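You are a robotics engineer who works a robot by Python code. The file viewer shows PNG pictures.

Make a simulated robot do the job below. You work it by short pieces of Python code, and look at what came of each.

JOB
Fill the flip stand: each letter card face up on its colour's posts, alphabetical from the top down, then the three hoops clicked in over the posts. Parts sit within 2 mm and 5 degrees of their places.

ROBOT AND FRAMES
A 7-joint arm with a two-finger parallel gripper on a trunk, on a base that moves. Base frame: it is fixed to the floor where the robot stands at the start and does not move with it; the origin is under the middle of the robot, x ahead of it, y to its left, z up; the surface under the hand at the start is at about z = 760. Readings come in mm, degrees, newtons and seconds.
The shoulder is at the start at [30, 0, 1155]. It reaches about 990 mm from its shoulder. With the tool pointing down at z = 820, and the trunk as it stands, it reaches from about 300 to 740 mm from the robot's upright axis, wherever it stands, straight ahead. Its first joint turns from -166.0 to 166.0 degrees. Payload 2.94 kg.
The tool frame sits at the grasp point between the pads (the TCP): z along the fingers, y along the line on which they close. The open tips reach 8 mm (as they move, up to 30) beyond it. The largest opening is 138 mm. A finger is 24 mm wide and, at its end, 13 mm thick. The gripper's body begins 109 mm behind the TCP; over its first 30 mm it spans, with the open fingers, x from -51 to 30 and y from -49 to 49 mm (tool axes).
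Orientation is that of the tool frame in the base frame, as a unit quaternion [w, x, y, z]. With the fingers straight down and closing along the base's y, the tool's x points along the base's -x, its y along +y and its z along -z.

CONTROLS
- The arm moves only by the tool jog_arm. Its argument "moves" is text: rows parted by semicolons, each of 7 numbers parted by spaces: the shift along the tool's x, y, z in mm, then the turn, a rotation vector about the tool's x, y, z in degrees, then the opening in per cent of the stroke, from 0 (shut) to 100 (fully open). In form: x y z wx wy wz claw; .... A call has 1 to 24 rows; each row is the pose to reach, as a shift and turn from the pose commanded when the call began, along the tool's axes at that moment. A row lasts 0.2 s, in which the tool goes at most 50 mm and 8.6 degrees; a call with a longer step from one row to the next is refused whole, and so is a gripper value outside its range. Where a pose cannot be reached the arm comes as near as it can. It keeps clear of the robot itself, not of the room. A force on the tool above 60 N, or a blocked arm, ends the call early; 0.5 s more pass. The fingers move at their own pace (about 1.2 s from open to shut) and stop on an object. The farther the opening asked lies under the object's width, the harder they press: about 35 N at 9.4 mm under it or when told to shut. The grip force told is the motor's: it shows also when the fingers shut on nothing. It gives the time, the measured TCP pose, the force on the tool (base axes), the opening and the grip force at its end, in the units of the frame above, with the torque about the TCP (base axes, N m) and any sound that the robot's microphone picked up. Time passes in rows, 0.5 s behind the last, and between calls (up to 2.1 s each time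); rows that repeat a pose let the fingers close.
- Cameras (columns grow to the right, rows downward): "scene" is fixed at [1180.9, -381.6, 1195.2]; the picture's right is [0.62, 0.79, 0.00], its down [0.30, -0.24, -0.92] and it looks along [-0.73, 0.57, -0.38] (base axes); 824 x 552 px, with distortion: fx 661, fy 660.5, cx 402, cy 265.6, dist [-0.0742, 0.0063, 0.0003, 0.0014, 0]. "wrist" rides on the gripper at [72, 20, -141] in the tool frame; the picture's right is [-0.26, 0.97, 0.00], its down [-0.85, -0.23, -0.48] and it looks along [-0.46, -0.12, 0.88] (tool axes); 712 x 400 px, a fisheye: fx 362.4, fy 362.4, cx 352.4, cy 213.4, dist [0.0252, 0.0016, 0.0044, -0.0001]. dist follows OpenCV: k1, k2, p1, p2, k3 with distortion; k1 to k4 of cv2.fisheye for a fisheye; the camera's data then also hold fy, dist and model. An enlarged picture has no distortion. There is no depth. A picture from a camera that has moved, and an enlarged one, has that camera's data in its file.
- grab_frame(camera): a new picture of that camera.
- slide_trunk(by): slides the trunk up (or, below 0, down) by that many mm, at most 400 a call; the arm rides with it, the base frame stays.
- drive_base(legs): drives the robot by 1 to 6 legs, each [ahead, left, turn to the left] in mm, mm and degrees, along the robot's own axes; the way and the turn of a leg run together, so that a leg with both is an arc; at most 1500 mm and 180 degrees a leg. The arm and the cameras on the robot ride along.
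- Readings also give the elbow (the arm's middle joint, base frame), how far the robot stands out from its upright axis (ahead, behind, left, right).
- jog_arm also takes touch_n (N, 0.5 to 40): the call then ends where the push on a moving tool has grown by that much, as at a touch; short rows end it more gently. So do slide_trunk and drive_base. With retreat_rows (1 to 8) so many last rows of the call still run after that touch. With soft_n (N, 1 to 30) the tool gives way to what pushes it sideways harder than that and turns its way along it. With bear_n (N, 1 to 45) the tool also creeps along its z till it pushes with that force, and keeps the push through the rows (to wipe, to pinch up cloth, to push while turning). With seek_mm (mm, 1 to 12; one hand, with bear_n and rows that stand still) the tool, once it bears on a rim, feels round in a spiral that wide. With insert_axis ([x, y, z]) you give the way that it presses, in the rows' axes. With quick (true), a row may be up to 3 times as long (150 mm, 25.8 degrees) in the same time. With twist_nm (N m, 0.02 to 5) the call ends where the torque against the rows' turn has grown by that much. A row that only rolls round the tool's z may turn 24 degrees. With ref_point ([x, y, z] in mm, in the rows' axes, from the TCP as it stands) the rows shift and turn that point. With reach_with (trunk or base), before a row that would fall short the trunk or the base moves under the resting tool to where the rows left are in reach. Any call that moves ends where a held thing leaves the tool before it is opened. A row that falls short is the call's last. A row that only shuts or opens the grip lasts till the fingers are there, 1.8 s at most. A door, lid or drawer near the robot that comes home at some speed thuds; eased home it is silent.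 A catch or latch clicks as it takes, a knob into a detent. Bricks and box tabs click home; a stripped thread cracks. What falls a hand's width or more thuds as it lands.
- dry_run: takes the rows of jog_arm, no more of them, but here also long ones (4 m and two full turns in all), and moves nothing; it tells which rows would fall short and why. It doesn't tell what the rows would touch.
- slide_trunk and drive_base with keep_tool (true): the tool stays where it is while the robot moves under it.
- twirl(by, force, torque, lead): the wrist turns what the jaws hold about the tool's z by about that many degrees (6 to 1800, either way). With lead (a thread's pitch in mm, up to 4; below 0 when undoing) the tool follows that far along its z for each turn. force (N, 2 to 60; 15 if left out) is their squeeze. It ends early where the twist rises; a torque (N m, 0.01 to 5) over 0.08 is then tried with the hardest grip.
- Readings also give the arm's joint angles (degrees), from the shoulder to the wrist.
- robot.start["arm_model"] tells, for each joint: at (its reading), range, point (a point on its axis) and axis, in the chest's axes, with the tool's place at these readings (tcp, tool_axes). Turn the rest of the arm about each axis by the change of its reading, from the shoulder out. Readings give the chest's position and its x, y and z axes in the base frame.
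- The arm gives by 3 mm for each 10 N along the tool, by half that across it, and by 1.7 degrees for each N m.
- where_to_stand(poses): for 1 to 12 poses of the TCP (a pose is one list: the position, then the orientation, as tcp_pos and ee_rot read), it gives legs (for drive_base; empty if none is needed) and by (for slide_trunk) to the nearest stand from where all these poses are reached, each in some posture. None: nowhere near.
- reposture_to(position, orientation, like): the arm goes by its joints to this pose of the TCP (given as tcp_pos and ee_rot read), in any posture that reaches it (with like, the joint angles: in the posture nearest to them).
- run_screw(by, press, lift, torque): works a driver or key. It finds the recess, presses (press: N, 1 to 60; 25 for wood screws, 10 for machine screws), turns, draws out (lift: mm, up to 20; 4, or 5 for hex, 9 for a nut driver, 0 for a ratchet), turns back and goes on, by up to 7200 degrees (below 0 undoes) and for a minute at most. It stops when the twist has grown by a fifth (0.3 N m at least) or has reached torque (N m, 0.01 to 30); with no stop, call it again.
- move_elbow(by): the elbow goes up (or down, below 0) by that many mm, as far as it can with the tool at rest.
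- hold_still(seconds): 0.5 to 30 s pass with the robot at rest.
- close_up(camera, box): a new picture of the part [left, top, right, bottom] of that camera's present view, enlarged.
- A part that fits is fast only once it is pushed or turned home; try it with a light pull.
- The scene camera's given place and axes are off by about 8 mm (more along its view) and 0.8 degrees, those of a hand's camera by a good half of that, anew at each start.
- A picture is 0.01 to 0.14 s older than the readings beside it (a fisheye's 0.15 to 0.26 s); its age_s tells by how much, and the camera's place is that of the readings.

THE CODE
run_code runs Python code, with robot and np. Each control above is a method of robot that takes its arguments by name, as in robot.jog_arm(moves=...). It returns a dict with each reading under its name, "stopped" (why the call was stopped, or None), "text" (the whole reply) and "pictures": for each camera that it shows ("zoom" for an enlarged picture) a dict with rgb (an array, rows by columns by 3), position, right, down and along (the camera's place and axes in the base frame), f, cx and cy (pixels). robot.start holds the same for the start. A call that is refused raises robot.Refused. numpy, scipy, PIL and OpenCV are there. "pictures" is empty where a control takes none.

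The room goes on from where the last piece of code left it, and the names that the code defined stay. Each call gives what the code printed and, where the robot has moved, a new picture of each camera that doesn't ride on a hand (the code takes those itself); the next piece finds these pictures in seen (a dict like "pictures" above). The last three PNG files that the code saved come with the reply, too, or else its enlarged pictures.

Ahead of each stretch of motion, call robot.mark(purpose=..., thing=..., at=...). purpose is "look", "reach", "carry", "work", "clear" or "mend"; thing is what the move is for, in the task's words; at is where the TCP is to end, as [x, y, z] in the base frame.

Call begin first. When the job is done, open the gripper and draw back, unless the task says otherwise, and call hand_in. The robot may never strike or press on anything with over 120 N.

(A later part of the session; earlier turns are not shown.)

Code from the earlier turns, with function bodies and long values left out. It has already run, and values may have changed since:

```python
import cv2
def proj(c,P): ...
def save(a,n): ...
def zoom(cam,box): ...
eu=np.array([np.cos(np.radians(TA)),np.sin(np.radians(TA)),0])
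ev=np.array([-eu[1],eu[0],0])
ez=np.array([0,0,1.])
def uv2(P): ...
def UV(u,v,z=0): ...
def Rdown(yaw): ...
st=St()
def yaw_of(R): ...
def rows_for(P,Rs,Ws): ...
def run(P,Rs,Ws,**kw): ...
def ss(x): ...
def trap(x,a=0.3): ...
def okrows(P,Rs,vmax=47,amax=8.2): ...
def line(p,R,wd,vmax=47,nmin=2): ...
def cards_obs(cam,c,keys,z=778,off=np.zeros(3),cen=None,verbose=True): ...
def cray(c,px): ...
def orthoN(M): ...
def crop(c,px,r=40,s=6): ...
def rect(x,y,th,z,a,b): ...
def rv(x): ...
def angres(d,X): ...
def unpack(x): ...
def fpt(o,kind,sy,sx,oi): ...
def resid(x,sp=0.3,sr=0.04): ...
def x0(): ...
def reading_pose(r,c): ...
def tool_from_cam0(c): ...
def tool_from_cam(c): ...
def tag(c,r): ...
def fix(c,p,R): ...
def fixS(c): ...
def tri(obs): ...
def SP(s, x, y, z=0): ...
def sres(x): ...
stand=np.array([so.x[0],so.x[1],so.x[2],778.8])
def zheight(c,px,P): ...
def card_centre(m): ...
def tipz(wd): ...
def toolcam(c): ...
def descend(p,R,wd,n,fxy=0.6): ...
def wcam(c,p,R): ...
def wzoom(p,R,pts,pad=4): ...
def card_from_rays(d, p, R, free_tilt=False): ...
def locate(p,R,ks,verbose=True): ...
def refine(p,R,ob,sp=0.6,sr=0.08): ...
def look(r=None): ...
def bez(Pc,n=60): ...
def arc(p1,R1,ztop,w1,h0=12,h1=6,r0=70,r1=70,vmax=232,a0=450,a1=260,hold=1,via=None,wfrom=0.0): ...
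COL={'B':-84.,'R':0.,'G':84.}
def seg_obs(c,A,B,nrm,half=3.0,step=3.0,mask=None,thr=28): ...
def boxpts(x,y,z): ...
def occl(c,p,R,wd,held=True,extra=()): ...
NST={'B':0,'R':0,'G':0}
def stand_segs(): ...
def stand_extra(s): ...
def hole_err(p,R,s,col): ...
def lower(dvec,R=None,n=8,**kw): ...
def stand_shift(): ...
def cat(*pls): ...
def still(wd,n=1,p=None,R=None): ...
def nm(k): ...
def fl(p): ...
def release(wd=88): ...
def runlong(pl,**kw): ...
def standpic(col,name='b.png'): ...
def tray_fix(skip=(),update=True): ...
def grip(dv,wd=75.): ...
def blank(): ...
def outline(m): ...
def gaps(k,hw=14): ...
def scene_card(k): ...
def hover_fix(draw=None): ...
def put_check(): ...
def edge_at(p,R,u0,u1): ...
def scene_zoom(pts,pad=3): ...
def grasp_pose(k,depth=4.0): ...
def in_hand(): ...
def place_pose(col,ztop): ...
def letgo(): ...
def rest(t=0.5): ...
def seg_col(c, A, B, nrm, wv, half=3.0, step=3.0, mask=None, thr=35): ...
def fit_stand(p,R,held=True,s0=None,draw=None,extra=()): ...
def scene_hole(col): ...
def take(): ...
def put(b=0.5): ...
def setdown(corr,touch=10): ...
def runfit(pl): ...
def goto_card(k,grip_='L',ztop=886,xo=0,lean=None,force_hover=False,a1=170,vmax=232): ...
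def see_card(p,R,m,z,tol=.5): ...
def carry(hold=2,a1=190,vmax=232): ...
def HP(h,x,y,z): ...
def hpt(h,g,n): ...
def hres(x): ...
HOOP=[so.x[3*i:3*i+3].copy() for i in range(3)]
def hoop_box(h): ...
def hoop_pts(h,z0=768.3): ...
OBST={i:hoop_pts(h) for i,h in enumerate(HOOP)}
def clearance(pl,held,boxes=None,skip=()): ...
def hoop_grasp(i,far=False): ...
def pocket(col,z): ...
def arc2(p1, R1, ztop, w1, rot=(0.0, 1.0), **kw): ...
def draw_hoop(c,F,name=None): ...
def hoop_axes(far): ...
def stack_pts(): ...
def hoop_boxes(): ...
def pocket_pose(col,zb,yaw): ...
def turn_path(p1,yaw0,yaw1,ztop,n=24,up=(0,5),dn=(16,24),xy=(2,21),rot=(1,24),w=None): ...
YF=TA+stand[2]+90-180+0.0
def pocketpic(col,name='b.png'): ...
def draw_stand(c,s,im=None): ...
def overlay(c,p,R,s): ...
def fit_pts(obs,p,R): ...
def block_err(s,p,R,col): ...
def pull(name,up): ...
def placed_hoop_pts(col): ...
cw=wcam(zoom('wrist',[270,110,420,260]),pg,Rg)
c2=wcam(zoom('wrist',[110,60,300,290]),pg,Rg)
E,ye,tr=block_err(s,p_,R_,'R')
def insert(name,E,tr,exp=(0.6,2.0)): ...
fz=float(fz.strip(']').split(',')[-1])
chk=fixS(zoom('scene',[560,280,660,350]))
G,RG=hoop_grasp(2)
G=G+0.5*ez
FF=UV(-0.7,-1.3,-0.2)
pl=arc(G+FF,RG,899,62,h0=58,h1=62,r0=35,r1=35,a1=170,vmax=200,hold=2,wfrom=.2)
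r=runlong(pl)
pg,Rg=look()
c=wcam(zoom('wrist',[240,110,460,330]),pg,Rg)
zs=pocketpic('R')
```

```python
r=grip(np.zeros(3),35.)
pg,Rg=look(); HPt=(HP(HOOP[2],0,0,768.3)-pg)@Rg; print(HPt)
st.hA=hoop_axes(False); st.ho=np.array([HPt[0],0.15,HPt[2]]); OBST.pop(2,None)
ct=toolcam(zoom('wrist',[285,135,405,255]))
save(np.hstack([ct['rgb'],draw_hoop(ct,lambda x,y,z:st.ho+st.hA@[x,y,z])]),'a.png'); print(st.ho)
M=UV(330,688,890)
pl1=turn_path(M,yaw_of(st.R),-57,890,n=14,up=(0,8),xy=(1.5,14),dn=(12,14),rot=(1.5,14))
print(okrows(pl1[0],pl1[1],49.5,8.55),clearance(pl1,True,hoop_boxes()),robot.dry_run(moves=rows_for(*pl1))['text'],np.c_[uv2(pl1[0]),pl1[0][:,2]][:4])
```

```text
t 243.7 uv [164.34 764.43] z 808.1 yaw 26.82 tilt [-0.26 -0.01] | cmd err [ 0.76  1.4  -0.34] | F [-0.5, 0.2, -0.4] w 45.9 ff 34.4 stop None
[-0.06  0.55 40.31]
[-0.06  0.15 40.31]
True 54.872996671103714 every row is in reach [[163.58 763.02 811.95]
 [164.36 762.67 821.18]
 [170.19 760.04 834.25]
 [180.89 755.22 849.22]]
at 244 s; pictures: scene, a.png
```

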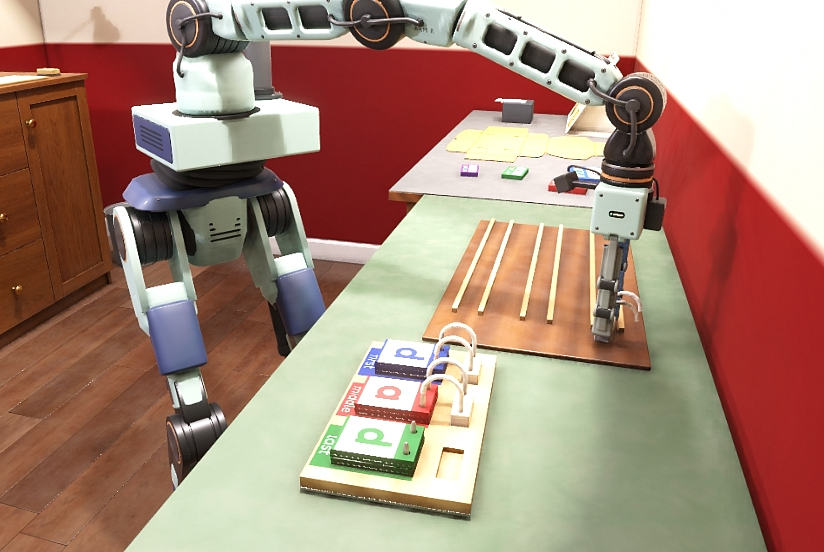

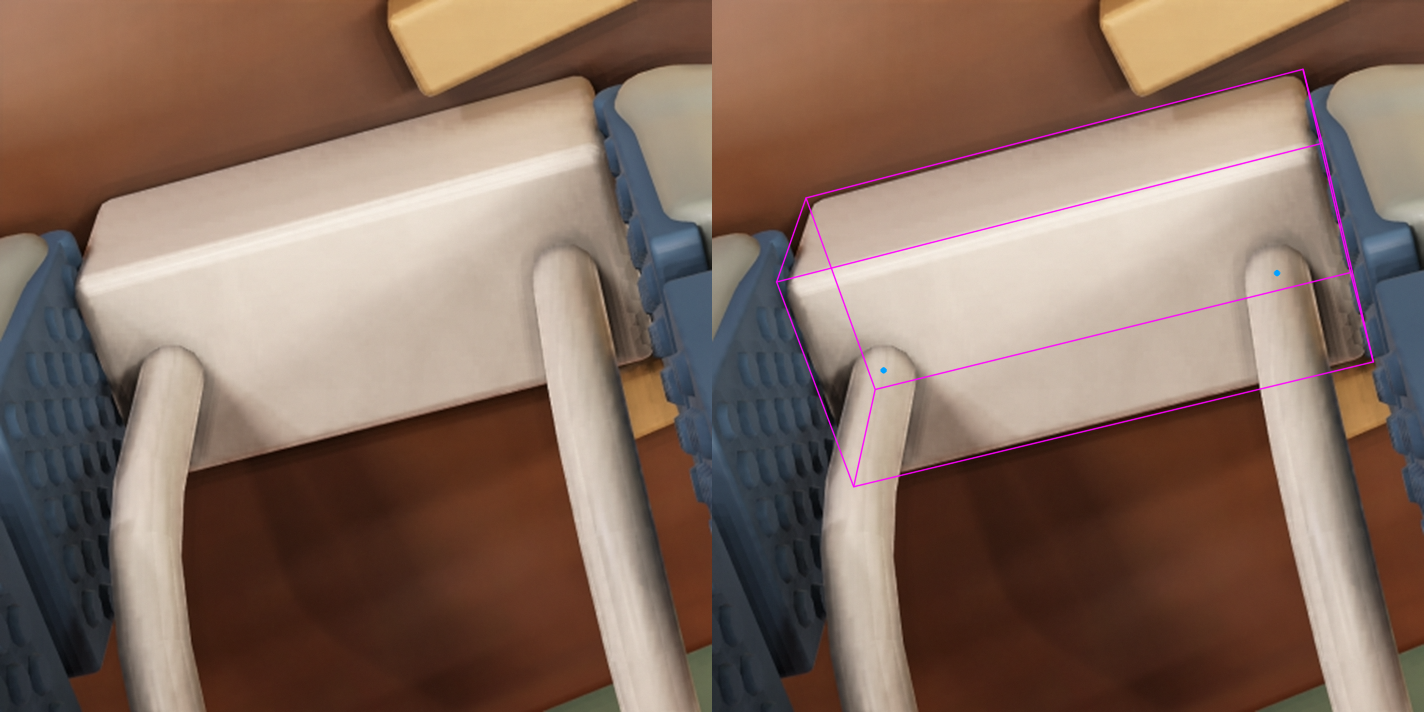

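```python
M=UV(330,688,862)
pl1=turn_path(M,yaw_of(st.R),-57,862,n=14,up=(0,6),xy=(1.5,14),dn=(12,14),rot=(1.5,14))
assert okrows(pl1[0],pl1[1],49.5,8.55) and clearance(pl1,True,hoop_boxes())>20
PH,RH=pocket_pose('G',stand[3]+5,YF); PH=PH-UV(0.6,2.2)
robot.mark(purpose='carry',thing='third hoop',at=fl(PH-11*ez))
runlong(pl1); before=st.r; DV=UV(80,0)
r=robot.drive_base(legs=[[round(float(DV[0]),1),round(float(DV[1]),1),0.0]]); st.r=r; print(r['text'])
mv=np.array(r['tcp_pos'])-before['tcp_pos']; mc=np.array(r['chest position'])-before['chest position']; print(mv,mc,DV)
st.p=st.p+(mv+mc+DV)/3
assert not r['stopped']
for xy,dn in (((0,11),(4,14)),((0,10),(6,14)),((0,9),(7,14))):
    pl2=turn_path(PH,-57,YF,st.p[2],n=14,up=(0,1),xy=xy,dn=dn,rot=(0,12.5))
    cl=clearance(pl2,True,hoop_boxes()); print(xy,dn,okrows(pl2[0],pl2[1],49.5,8.55),cl)
    if cl>9: break
assert cl>9 and okrows(pl2[0],pl2[1],49.5,8.55)
r=runlong(pl2); print(r['joint angles']); rest(); pg,Rg=look(); save(st.img['rgb'],'c.png')
zs=pocketpic('G'); save(overlay(zs,pg,Rg,stand),'b.png')
cw=wcam(zoom('wrist',[270,110,420,260]),pg,Rg); c2=wcam(zoom('wrist',[240,140,480,400]),pg,Rg)
save(np.vstack([np.hstack([cw['rgb'],c2['rgb']]),np.hstack([overlay(cw,pg,Rg,stand),overlay(c2,pg,Rg,stand)])]),'a.png'); block_err(stand,pg,Rg,'G')
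```

```text
t 247.0 uv [331.31 691.07] z 863.3 yaw -56.87 tilt [-0.2   0.16] | cmd err [1.31 3.07 1.3 ] | F [0.2, -0.6, -0.8] w 45.9 ff 34.9 stop None
time: 248.3
tcp_pos: [798.5, 87.8, 861.7]
ee_rot: [0.0, 0.474, 0.88, 0.0]
wrist_force: [0.3, -0.3, -0.2]
wrist_torque: [0.0, -0.02, -0.02]
width: 45.9
finger_force: 34.9
joint angles: [-3.8, 72.0, 9.6, 40.4, -9.7, 67.9, 67.2]
elbow: [465.3, 31.1, 1234.5]
trunk travel left (down, up): [-374.0, 79.0]
robot x, y, heading: [82.1, 3.1, -0.2]
stands out: [771.0, 283.0, 283.0, 283.0]
chest position: [84.4, 2.2, 1152.9]
chest axes: [[1.0, 0.0, 0.0001], [0.0, 1.0, 0.0], [-0.0001, 0.0, 1.0]]
[ 47.2 -63.5  -1.6] [ 48.8 -62.7  -1.7] [ 48.15 -63.89   0.  ]
(0, 11) (4, 14) True 3.5150759954840143
(0, 10) (6, 14) True 5.556399458407247
(0, 9) (7, 14) True 5.9296157308030875
Traceback (most recent call last):
  File "code87", line 16, in <module>
    assert cl>9 and okrows(pl2[0],pl2[1],49.5,8.55)
           ^^^^^^^^^^^^^^^^^^^^^^^^^^^^^^^^^^^^^^^^
AssertionError
at 248 s; pictures: scene
```

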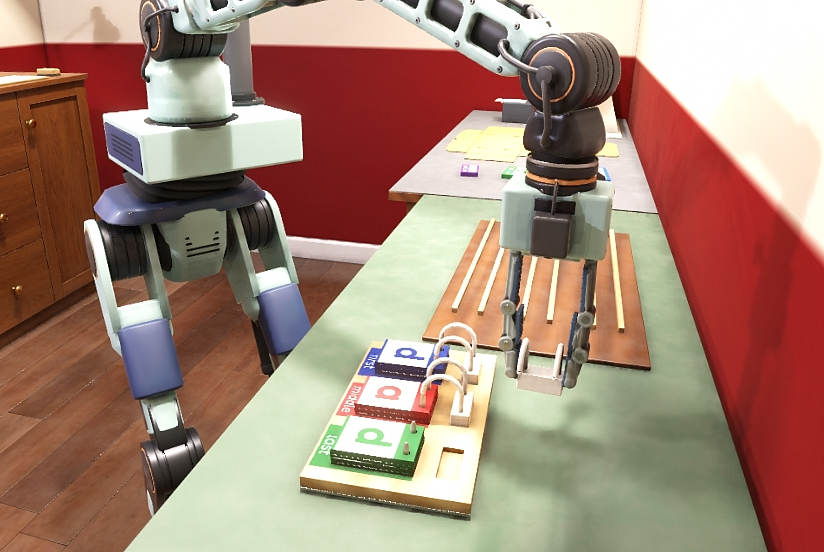

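```python
n=14; i=np.arange(1,n+1); d=PH-st.p
P=st.p+np.outer(ss(i/9),eu)*(d@eu)+np.outer(ss((i-2)/10),ev)*(d@ev)+np.outer(ss((i-5)/9),ez)*d[2]
pl2=(P,[Rdown(-57+(YF+57)*s) for s in trap(i/12.5,.15)],np.full(n,st.w))
cl=clearance(pl2,True,hoop_boxes()); print(cl,okrows(P,pl2[1],49.5,8.55)); assert cl>9 and okrows(P,pl2[1],49.5,8.55)
robot.mark(purpose='carry',thing='third hoop',at=fl(PH-11*ez))
r=runlong(pl2); print(r['joint angles']); rest(); pg,Rg=look(); save(st.img['rgb'],'c.png')
zs=pocketpic('G'); save(overlay(zs,pg,Rg,stand),'b.png')
cw=wcam(zoom('wrist',[270,110,420,260]),pg,Rg); c2=wcam(zoom('wrist',[240,140,480,400]),pg,Rg)
save(np.vstack([np.hstack([cw['rgb'],c2['rgb']]),np.hstack([overlay(cw,pg,Rg,stand),overlay(c2,pg,Rg,stand)])]),'a.png'); block_err(stand,pg,Rg,'G')
```

```text
10.999999999999957 True
t 251.4 uv [503.07 621.24] z 823.9 yaw -139.50 tilt [0.07 0.22] | cmd err [ 1.69  4.9  -0.21] | F [-0.3, 0.4, -0.1] w 45.9 ff 35.0 stop None
[1.6, 73.5, -2.6, 43.3, 2.9, 63.1, 135.9]
t 251.9 uv [503.07 621.24] z 824.3 yaw -139.50 tilt [0.07 0.22] | cmd err [1.69 4.9  0.19] | F [-0.2, 0.5, 0.6] w 45.9 ff 34.6 stop None
block-pocket [1.13 2.49] above top 5.51 yaw 0.31 true-cmd [1.72 4.53] 0.51
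at 252 s; pictures: scene, c.png, b.png, a.png
```

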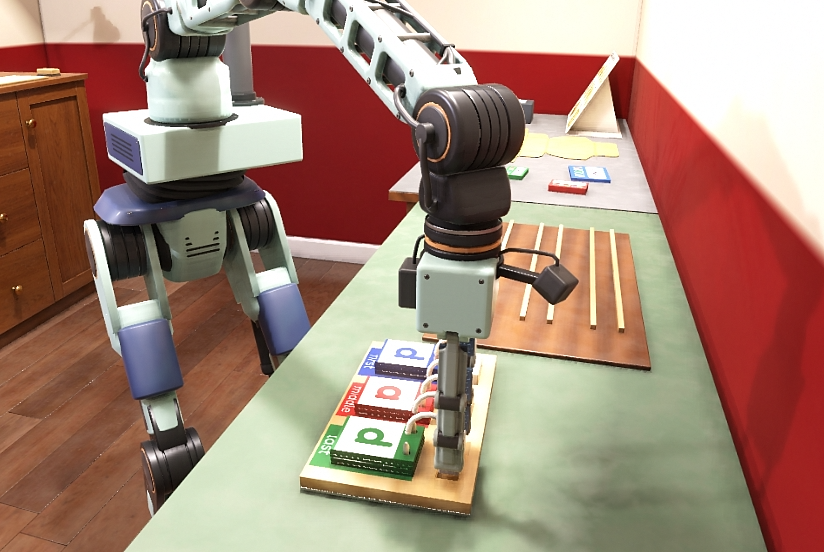

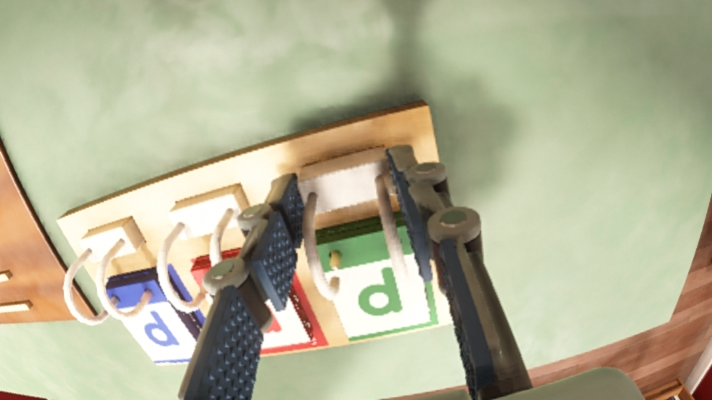

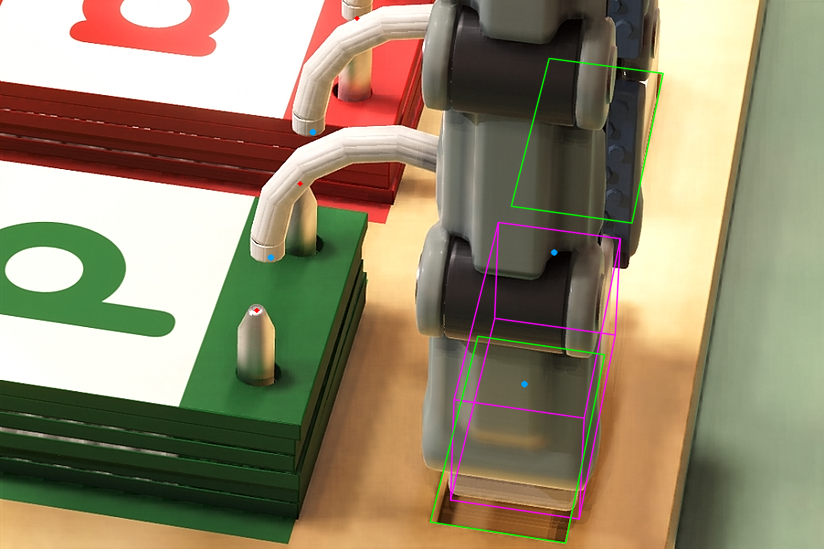

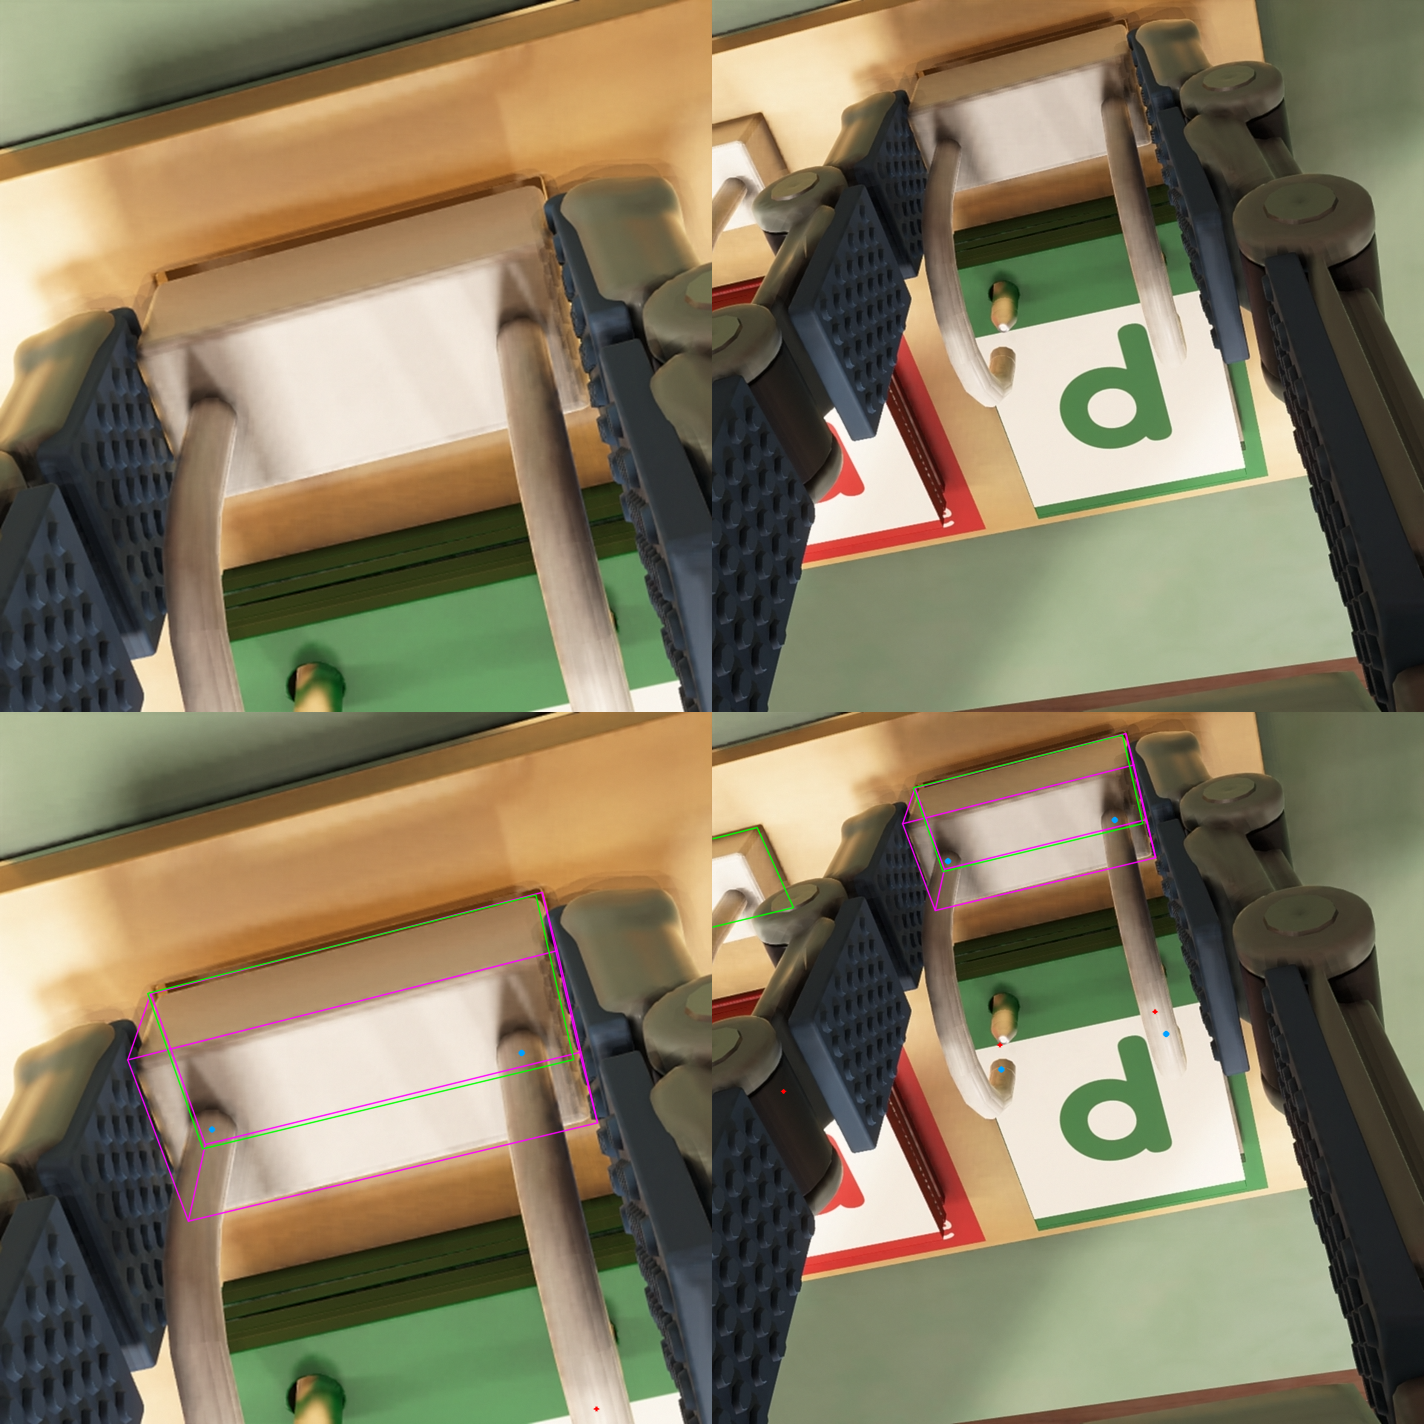

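```python
obs=[(cw,(60.5,50.6,0),(154,273)),(cw,(107.5,50.6,0),(541,176)),(c2,(67,0,30),(291,328)),(c2,(118,-91,0),(555,475)),(c2,(50,-91,0),(326,519)),(c2,(34,-91,0),(274,528)),(c2,(23.5,50.6,0),(50,112))]
st.ho=np.array([0.0,0.15,40.3])
s,p_,R_=fit_pts(obs,pg,Rg); E,ye,tr=block_err(s,p_,R_,'G')
sh_=SP(s,84,40)-SP(stand,84,40)
save(overlay(wcam(zoom('wrist',[270,110,420,260]),p_,R_),p_,R_,s),'a.png'); save(np.vstack([zs['rgb'],overlay(zs,p_-sh_,rv([0,0,stand[2]-s[2]])@R_,stand)]),'b.png')
```

```text
stand [421.21 574.18   3.18 777.77  -0.01   0.03] max px 1.1
block-pocket [0.31 2.22] above top 6.57 yaw 0.26 true-cmd [0.92 4.21] 1.56
at 252 s; pictures: a.png, b.png
```

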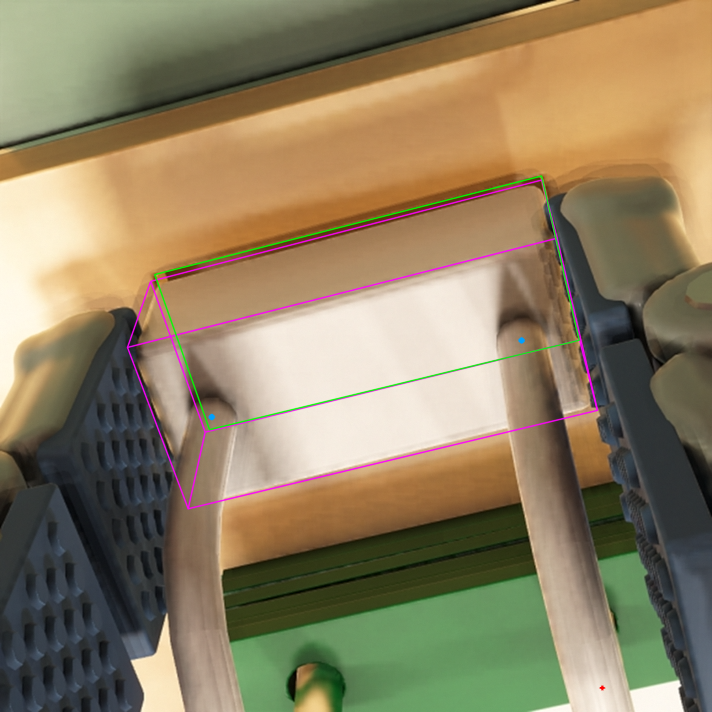

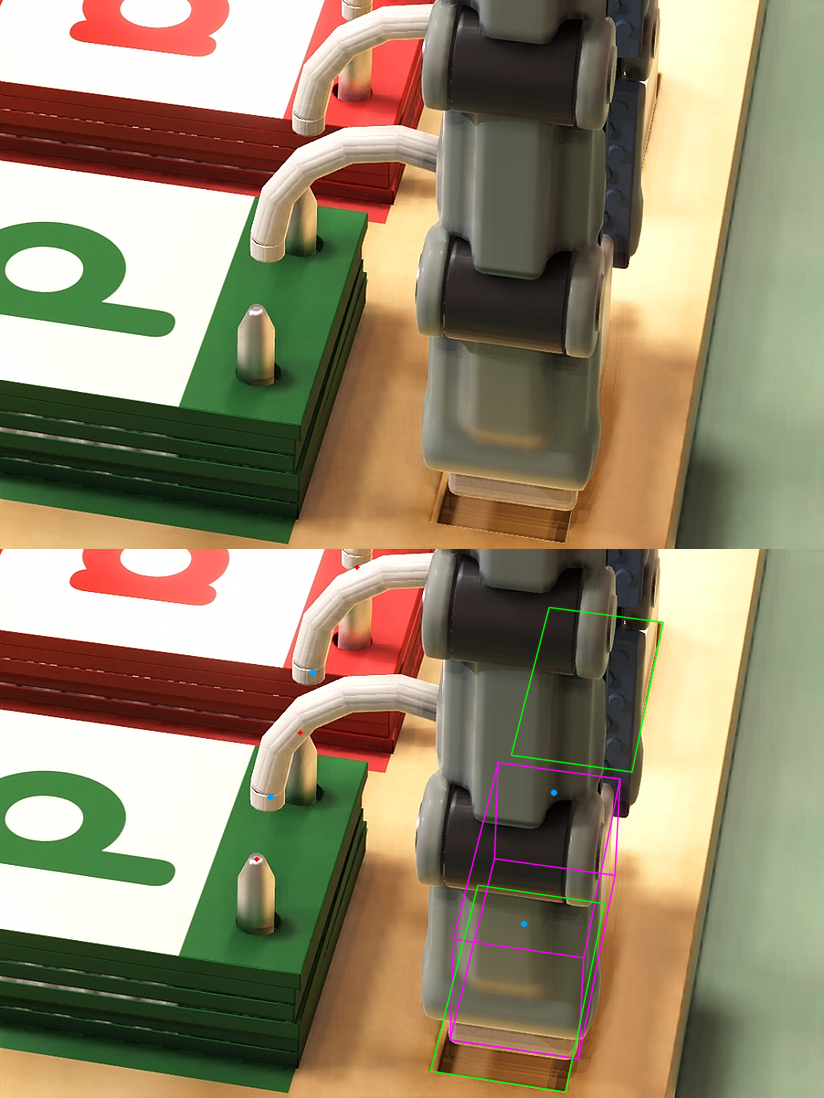

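```python
r=insert('third hoop',UV(0.31,1.9,6.2),tr,exp=(0.9,3.6))
pg,Rg=look(); zs=pocketpic('G'); block_err(stand,pg,Rg,'G'); save(zoom('wrist',[270,110,440,320])['rgb'],'a.png')
```

```text
[-0.3  -1.66]
t 254.2 uv [503.29 618.7 ] z 814.4 yaw -139.50 tilt [0.14 0.08] | cmd err [2.21 4.02 3.19] | F [-1.1, 0.3, 2.3] w 45.9 ff 35.1 stop None
['heard: snap']
block-pocket [1.03 0.59] above top -5.26 yaw 0.34 true-cmd [1.86 4.3 ] 2.63
at 254 s; pictures: scene, b.png, a.png
```

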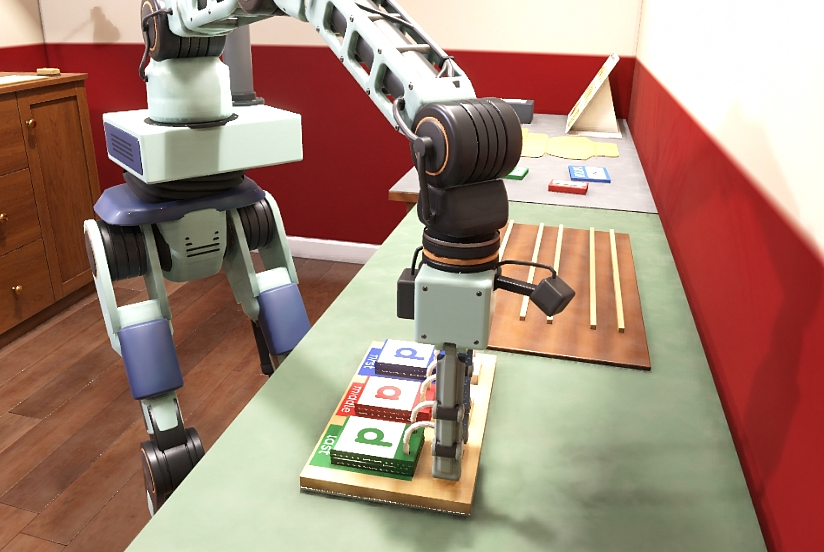

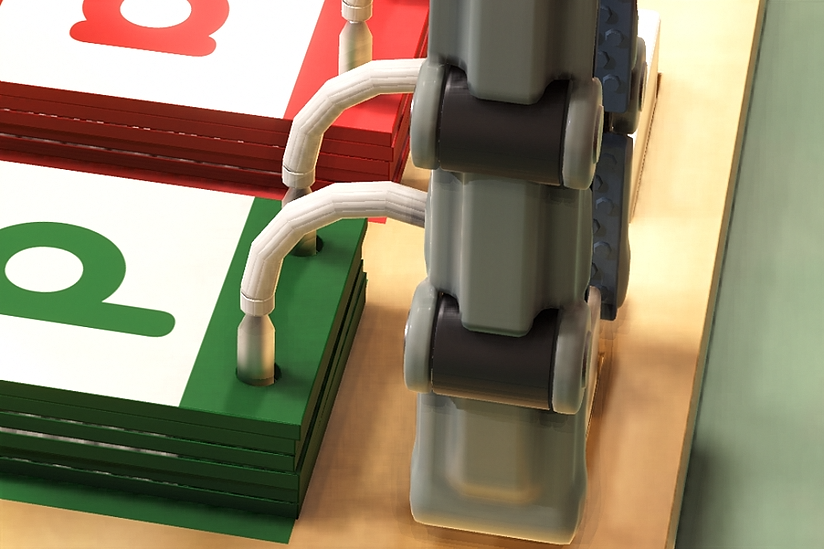

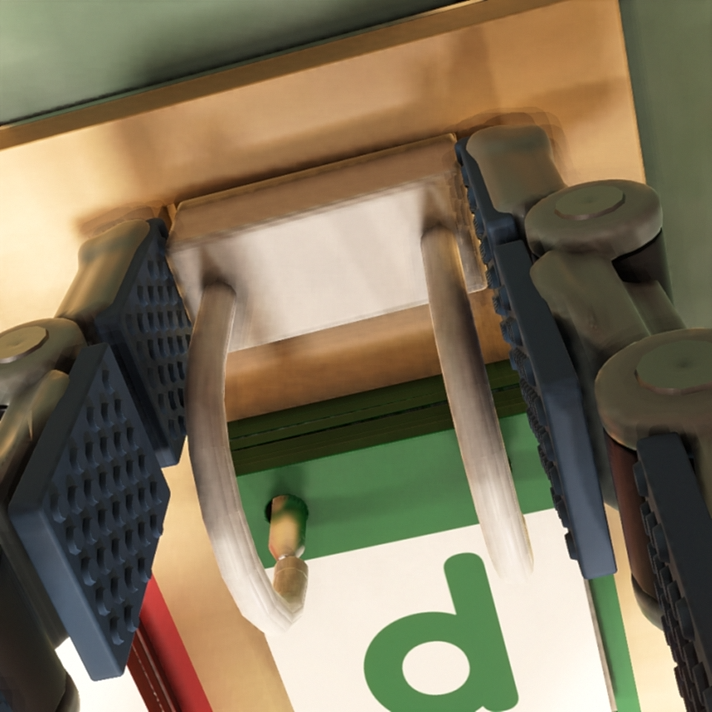

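```python
r=pull('third hoop',3.3); fz=[l for l in r['text'].split('\n') if 'mean force' in l][0]; fz=float(fz.strip(']').split(',')[-1]); print(fz)
assert fz<-1.5
END=st.p+UV(-45,10,150)
robot.mark(purpose='clear',thing='third hoop',at=fl(END)); run(*still(62))
OBST['G']=placed_hoop_pts('G')
n=10; i=np.arange(1,n+1); P=st.p+np.outer(ss(i/9),ez)*150+np.outer(ss((i-4.5)/4.5),UV(-45,10))
pl=(P,[st.R]*n,np.where(i>5,100.,62.)); print(clearance(pl,False),okrows(P,pl[1])); assert clearance(pl,False)>5
r=runlong(pl); rest(); pg,Rg=look(); save(st.img['rgb'],'a.png')
save(zoom('scene',[295,315,505,520])['rgb'],'b.png')
```

```text
t 255.2 uv [503.35 618.78] z 814.4 yaw -139.50 tilt [0.14 0.08] | cmd err [ 2.27  4.1  -0.11] | F [-2.2, 1.8, -1.3] w 45.9 ff 34.9 stop None
['wrist_force: [-2.2, 1.8, -1.3]', 'mean force: [-2.03, 1.56, -1.05]', 'finger_force: 34.9']
-1.05
Traceback (most recent call last):
  File "code91", line 3, in <module>
    assert fz<-1.5
           ^^^^^^^
AssertionError
at 255 s; pictures: scene
```

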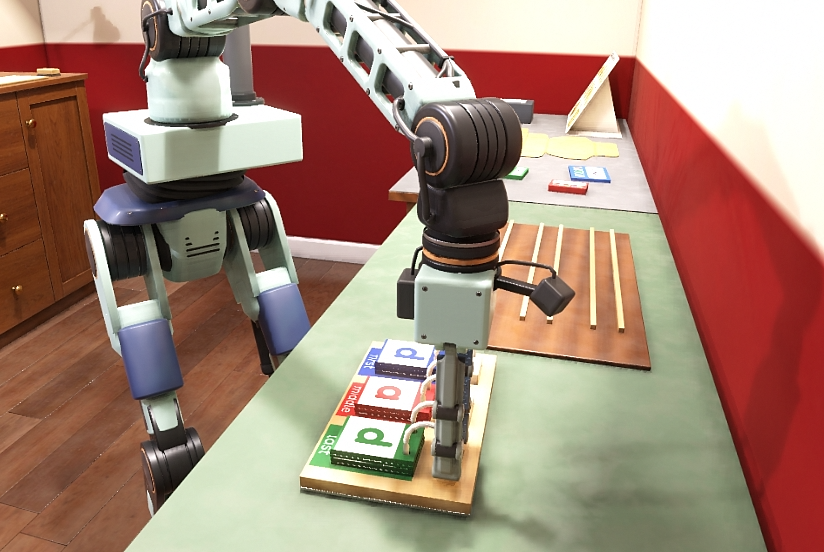

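```python
r=pull('third hoop',1.0); fz=[l for l in r['text'].split('\n') if 'mean force' in l][0]; fz=float(fz.strip(']').split(',')[-1]); print(fz)
assert fz<-2 and abs(r['tcp_pos'][2]-814.4)<.8
END=st.p+UV(-45,10,150)
robot.mark(purpose='clear',thing='third hoop',at=fl(END)); run(*still(62))
OBST['G']=placed_hoop_pts('G')
n=10; i=np.arange(1,n+1); P=st.p+np.outer(ss(i/9),ez)*150+np.outer(ss((i-4.5)/4.5),UV(-45,10))
pl=(P,[st.R]*n,np.where(i>5,138.,62.)); print(clearance(pl,False),okrows(P,pl[1])); assert clearance(pl,False)>3
r=runlong(pl); rest(); pg,Rg=look(); save(st.img['rgb'],'a.png')
save(zoom('scene',[295,315,505,520])['rgb'],'b.png')
```

```text
t 256.3 uv [503.43 618.72] z 814.4 yaw -139.50 tilt [0.14 0.08] | cmd err [ 2.35  4.04 -1.11] | F [-2.3, 2.2, -3.1] w 45.9 ff 34.7 stop None
['wrist_force: [-2.3, 2.2, -3.1]', 'mean force: [-1.85, 1.53, -2.94]', 'finger_force: 34.7']
-2.94
t 257.3 uv [503.57 618.74] z 814.6 yaw -139.50 tilt [0.14 0.08] | cmd err [ 2.49  4.06 -0.91] | F [0.4, -0.3, 0.0] w 61.4 ff 0.0 stop None
6.740753904933555 True
t 259.7 uv [457.75 627.72] z 967.5 yaw -139.50 tilt [0.02 0.47] | cmd err [1.67 3.04 1.99] | F [0.5, 0.0, 0.4] w 138.2 ff 0.1 stop None
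t 260.2 uv [458.01 627.4 ] z 967.4 yaw -139.50 tilt [0.02 0.47] | cmd err [1.92 2.72 1.89] | F [0.0, -0.4, -0.1] w 138.2 ff 0.1 stop None
at 260 s; pictures: scene, a.png, b.png
```

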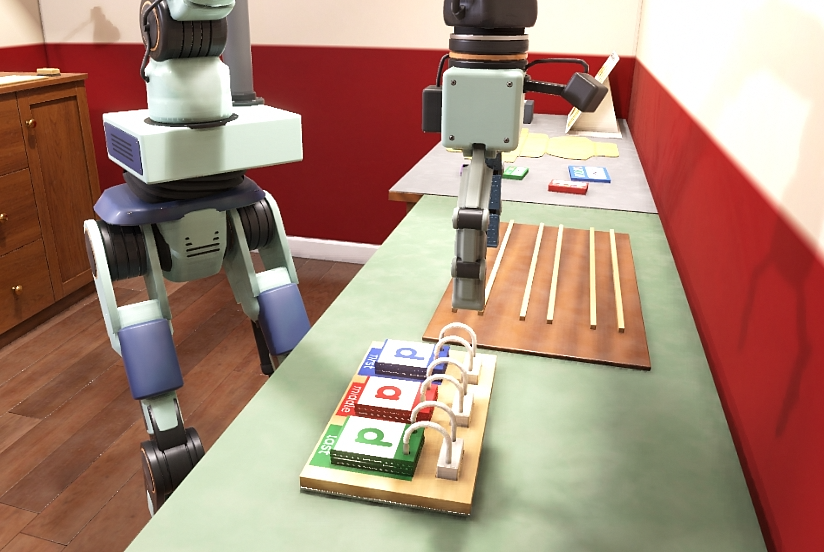

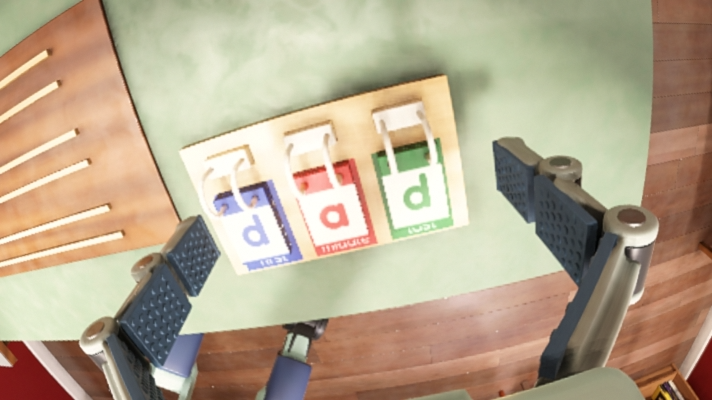

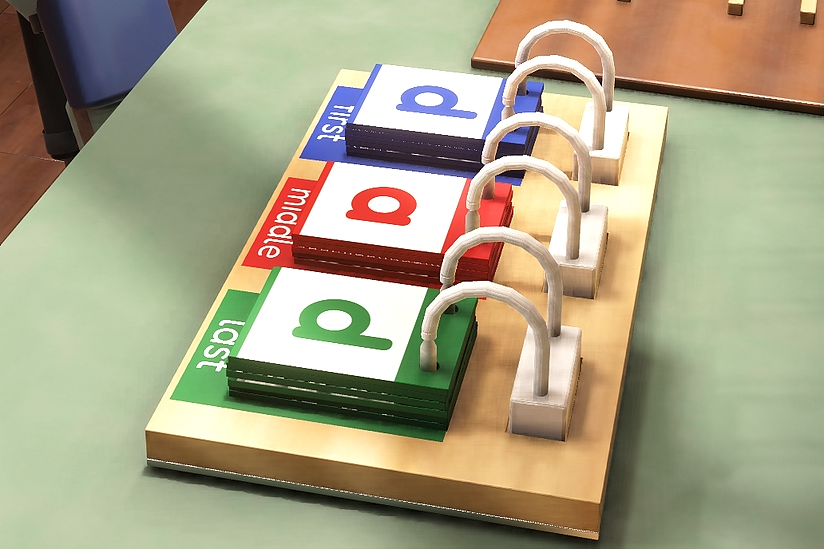

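```python
s=fit_stand(pg,Rg,held=False); p_,R_=st.fp
for col in 'BRG':
    c0=uv2(SP(s,COL[col],-39)); d=see_card(p_,R_,np.r_[c0,s[2]],s[3]+3*NST[col],tol=1.2)
    if d is None: print(col,'hidden'); continue
    x,e=card_from_rays(d,p_,R_,True); print(col,NST[col],x[:2]-c0,'ang %.2f'%(x[2]-s[2]),'top %.1f'%(x[3]-s[3]),x[4:])
ims=[]
for col in 'BRG':
    c=scene_zoom(np.array([SP(stand,COL[col]+28,y,z) for y in(-76,14) for z in(-2,22)]),2); im=c['rgb'].copy()
    for k in range(NST[col]+1):
        for y in(-71,9): cv2.circle(im,tuple(map(int,proj(c,SP(stand,COL[col]+28,y,3*k))*16)),24,(255,255,0),-1,cv2.LINE_AA,4)
    ims.append(np.clip((im/255.)**.6*255,0,255).astype(np.uint8)[90:460])
save(np.vstack(ims),'a.png')
c=wzoom(p_,R_,np.array([SP(s,a,b) for a in(-135,135) for b in(-95,65)]))
im=c['rgb']
for col in 'BRG':
    m=np.r_[uv2(SP(s,COL[col],40)),s[2]+180]; d=dict(c); d['rgb']=im; im=draw_hoop(d,lambda x,y,z:HP(m,x,y,s[3]-6+z))
save(np.hstack([c['rgb'],im]),'b.png')
c=scene_zoom(np.array([SP(stand,a,b,z) for a in(-110,110) for b in(-8,55) for z in(0,58)])); im=c['rgb']
for col in 'BRG':
    m=np.r_[uv2(SP(stand,COL[col],40)),stand[2]+180]; d=dict(c); d['rgb']=im; im=draw_hoop(d,lambda x,y,z:HP(m,x,y,stand[3]-6+z))
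save(im,'c.png'); stand_shift()
```

```text
stand [421.23 573.37   3.21 778.35] [-0.09 -0.07] n 192 87 of 279 mad 0.02
B hidden
R hidden
G hidden
stand shift px (3.5 px/mm) [array([-0.15,  0.08]), array([-0.61,  0.22]), array([ 2.08, -0.07])]
at 260 s; pictures: a.png, b.png, c.png
```

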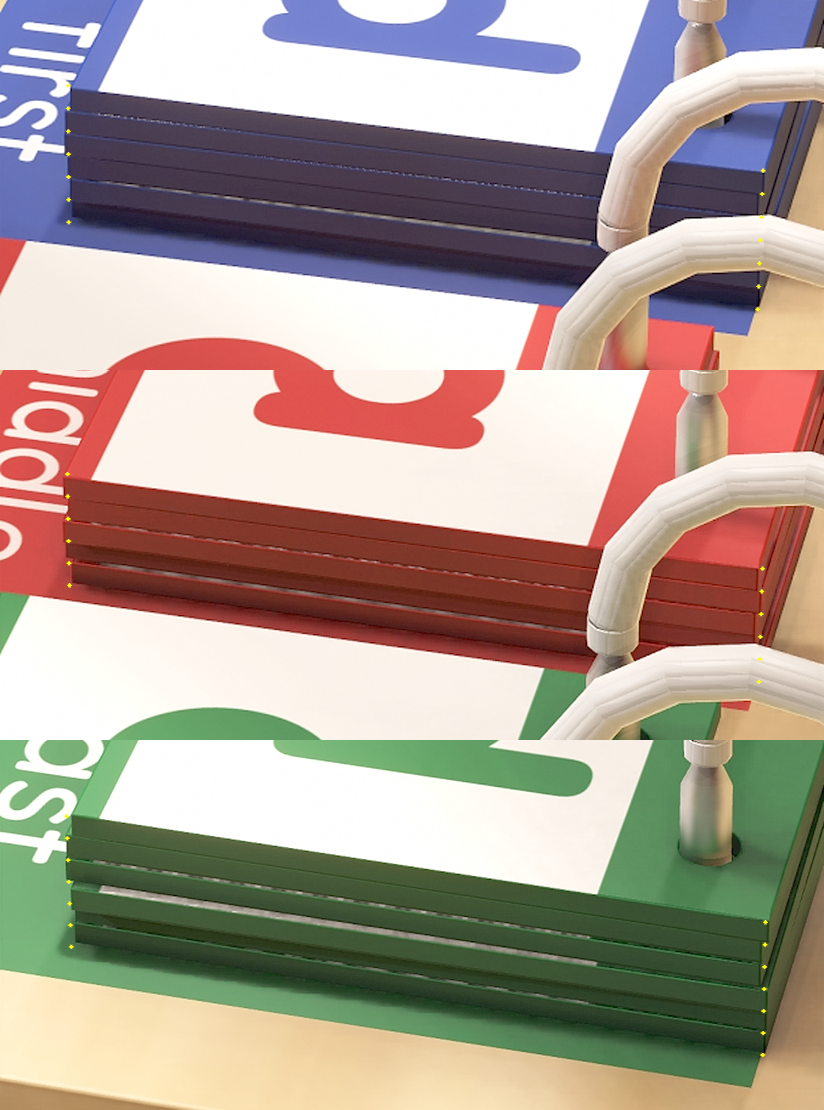

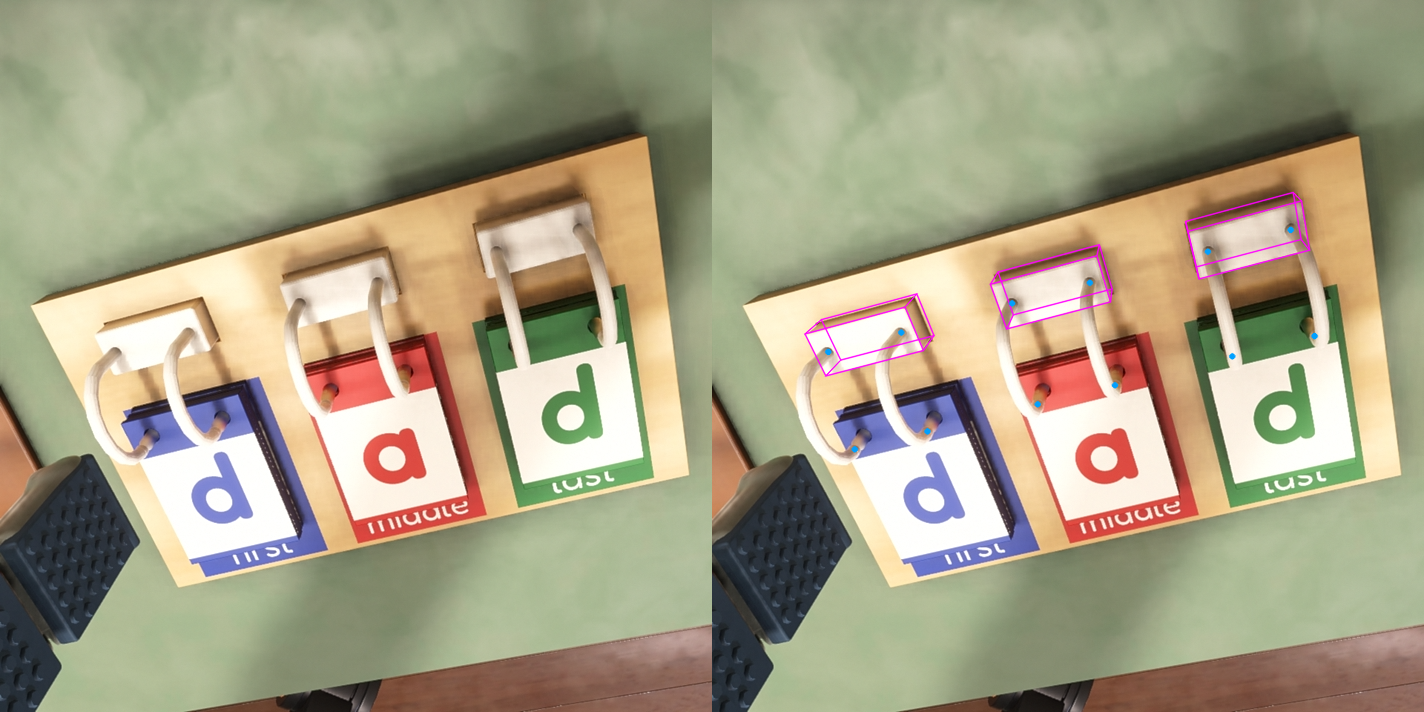

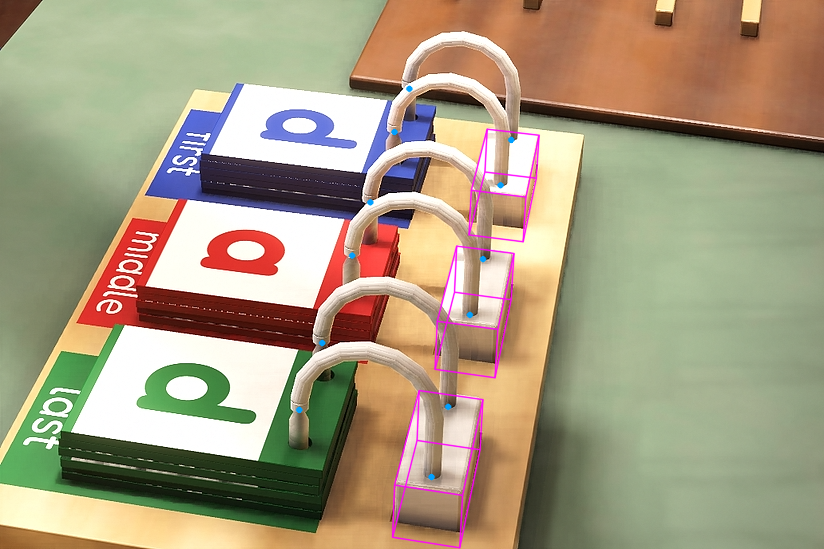

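Request:
hand_in()

```text
Handed in.
```

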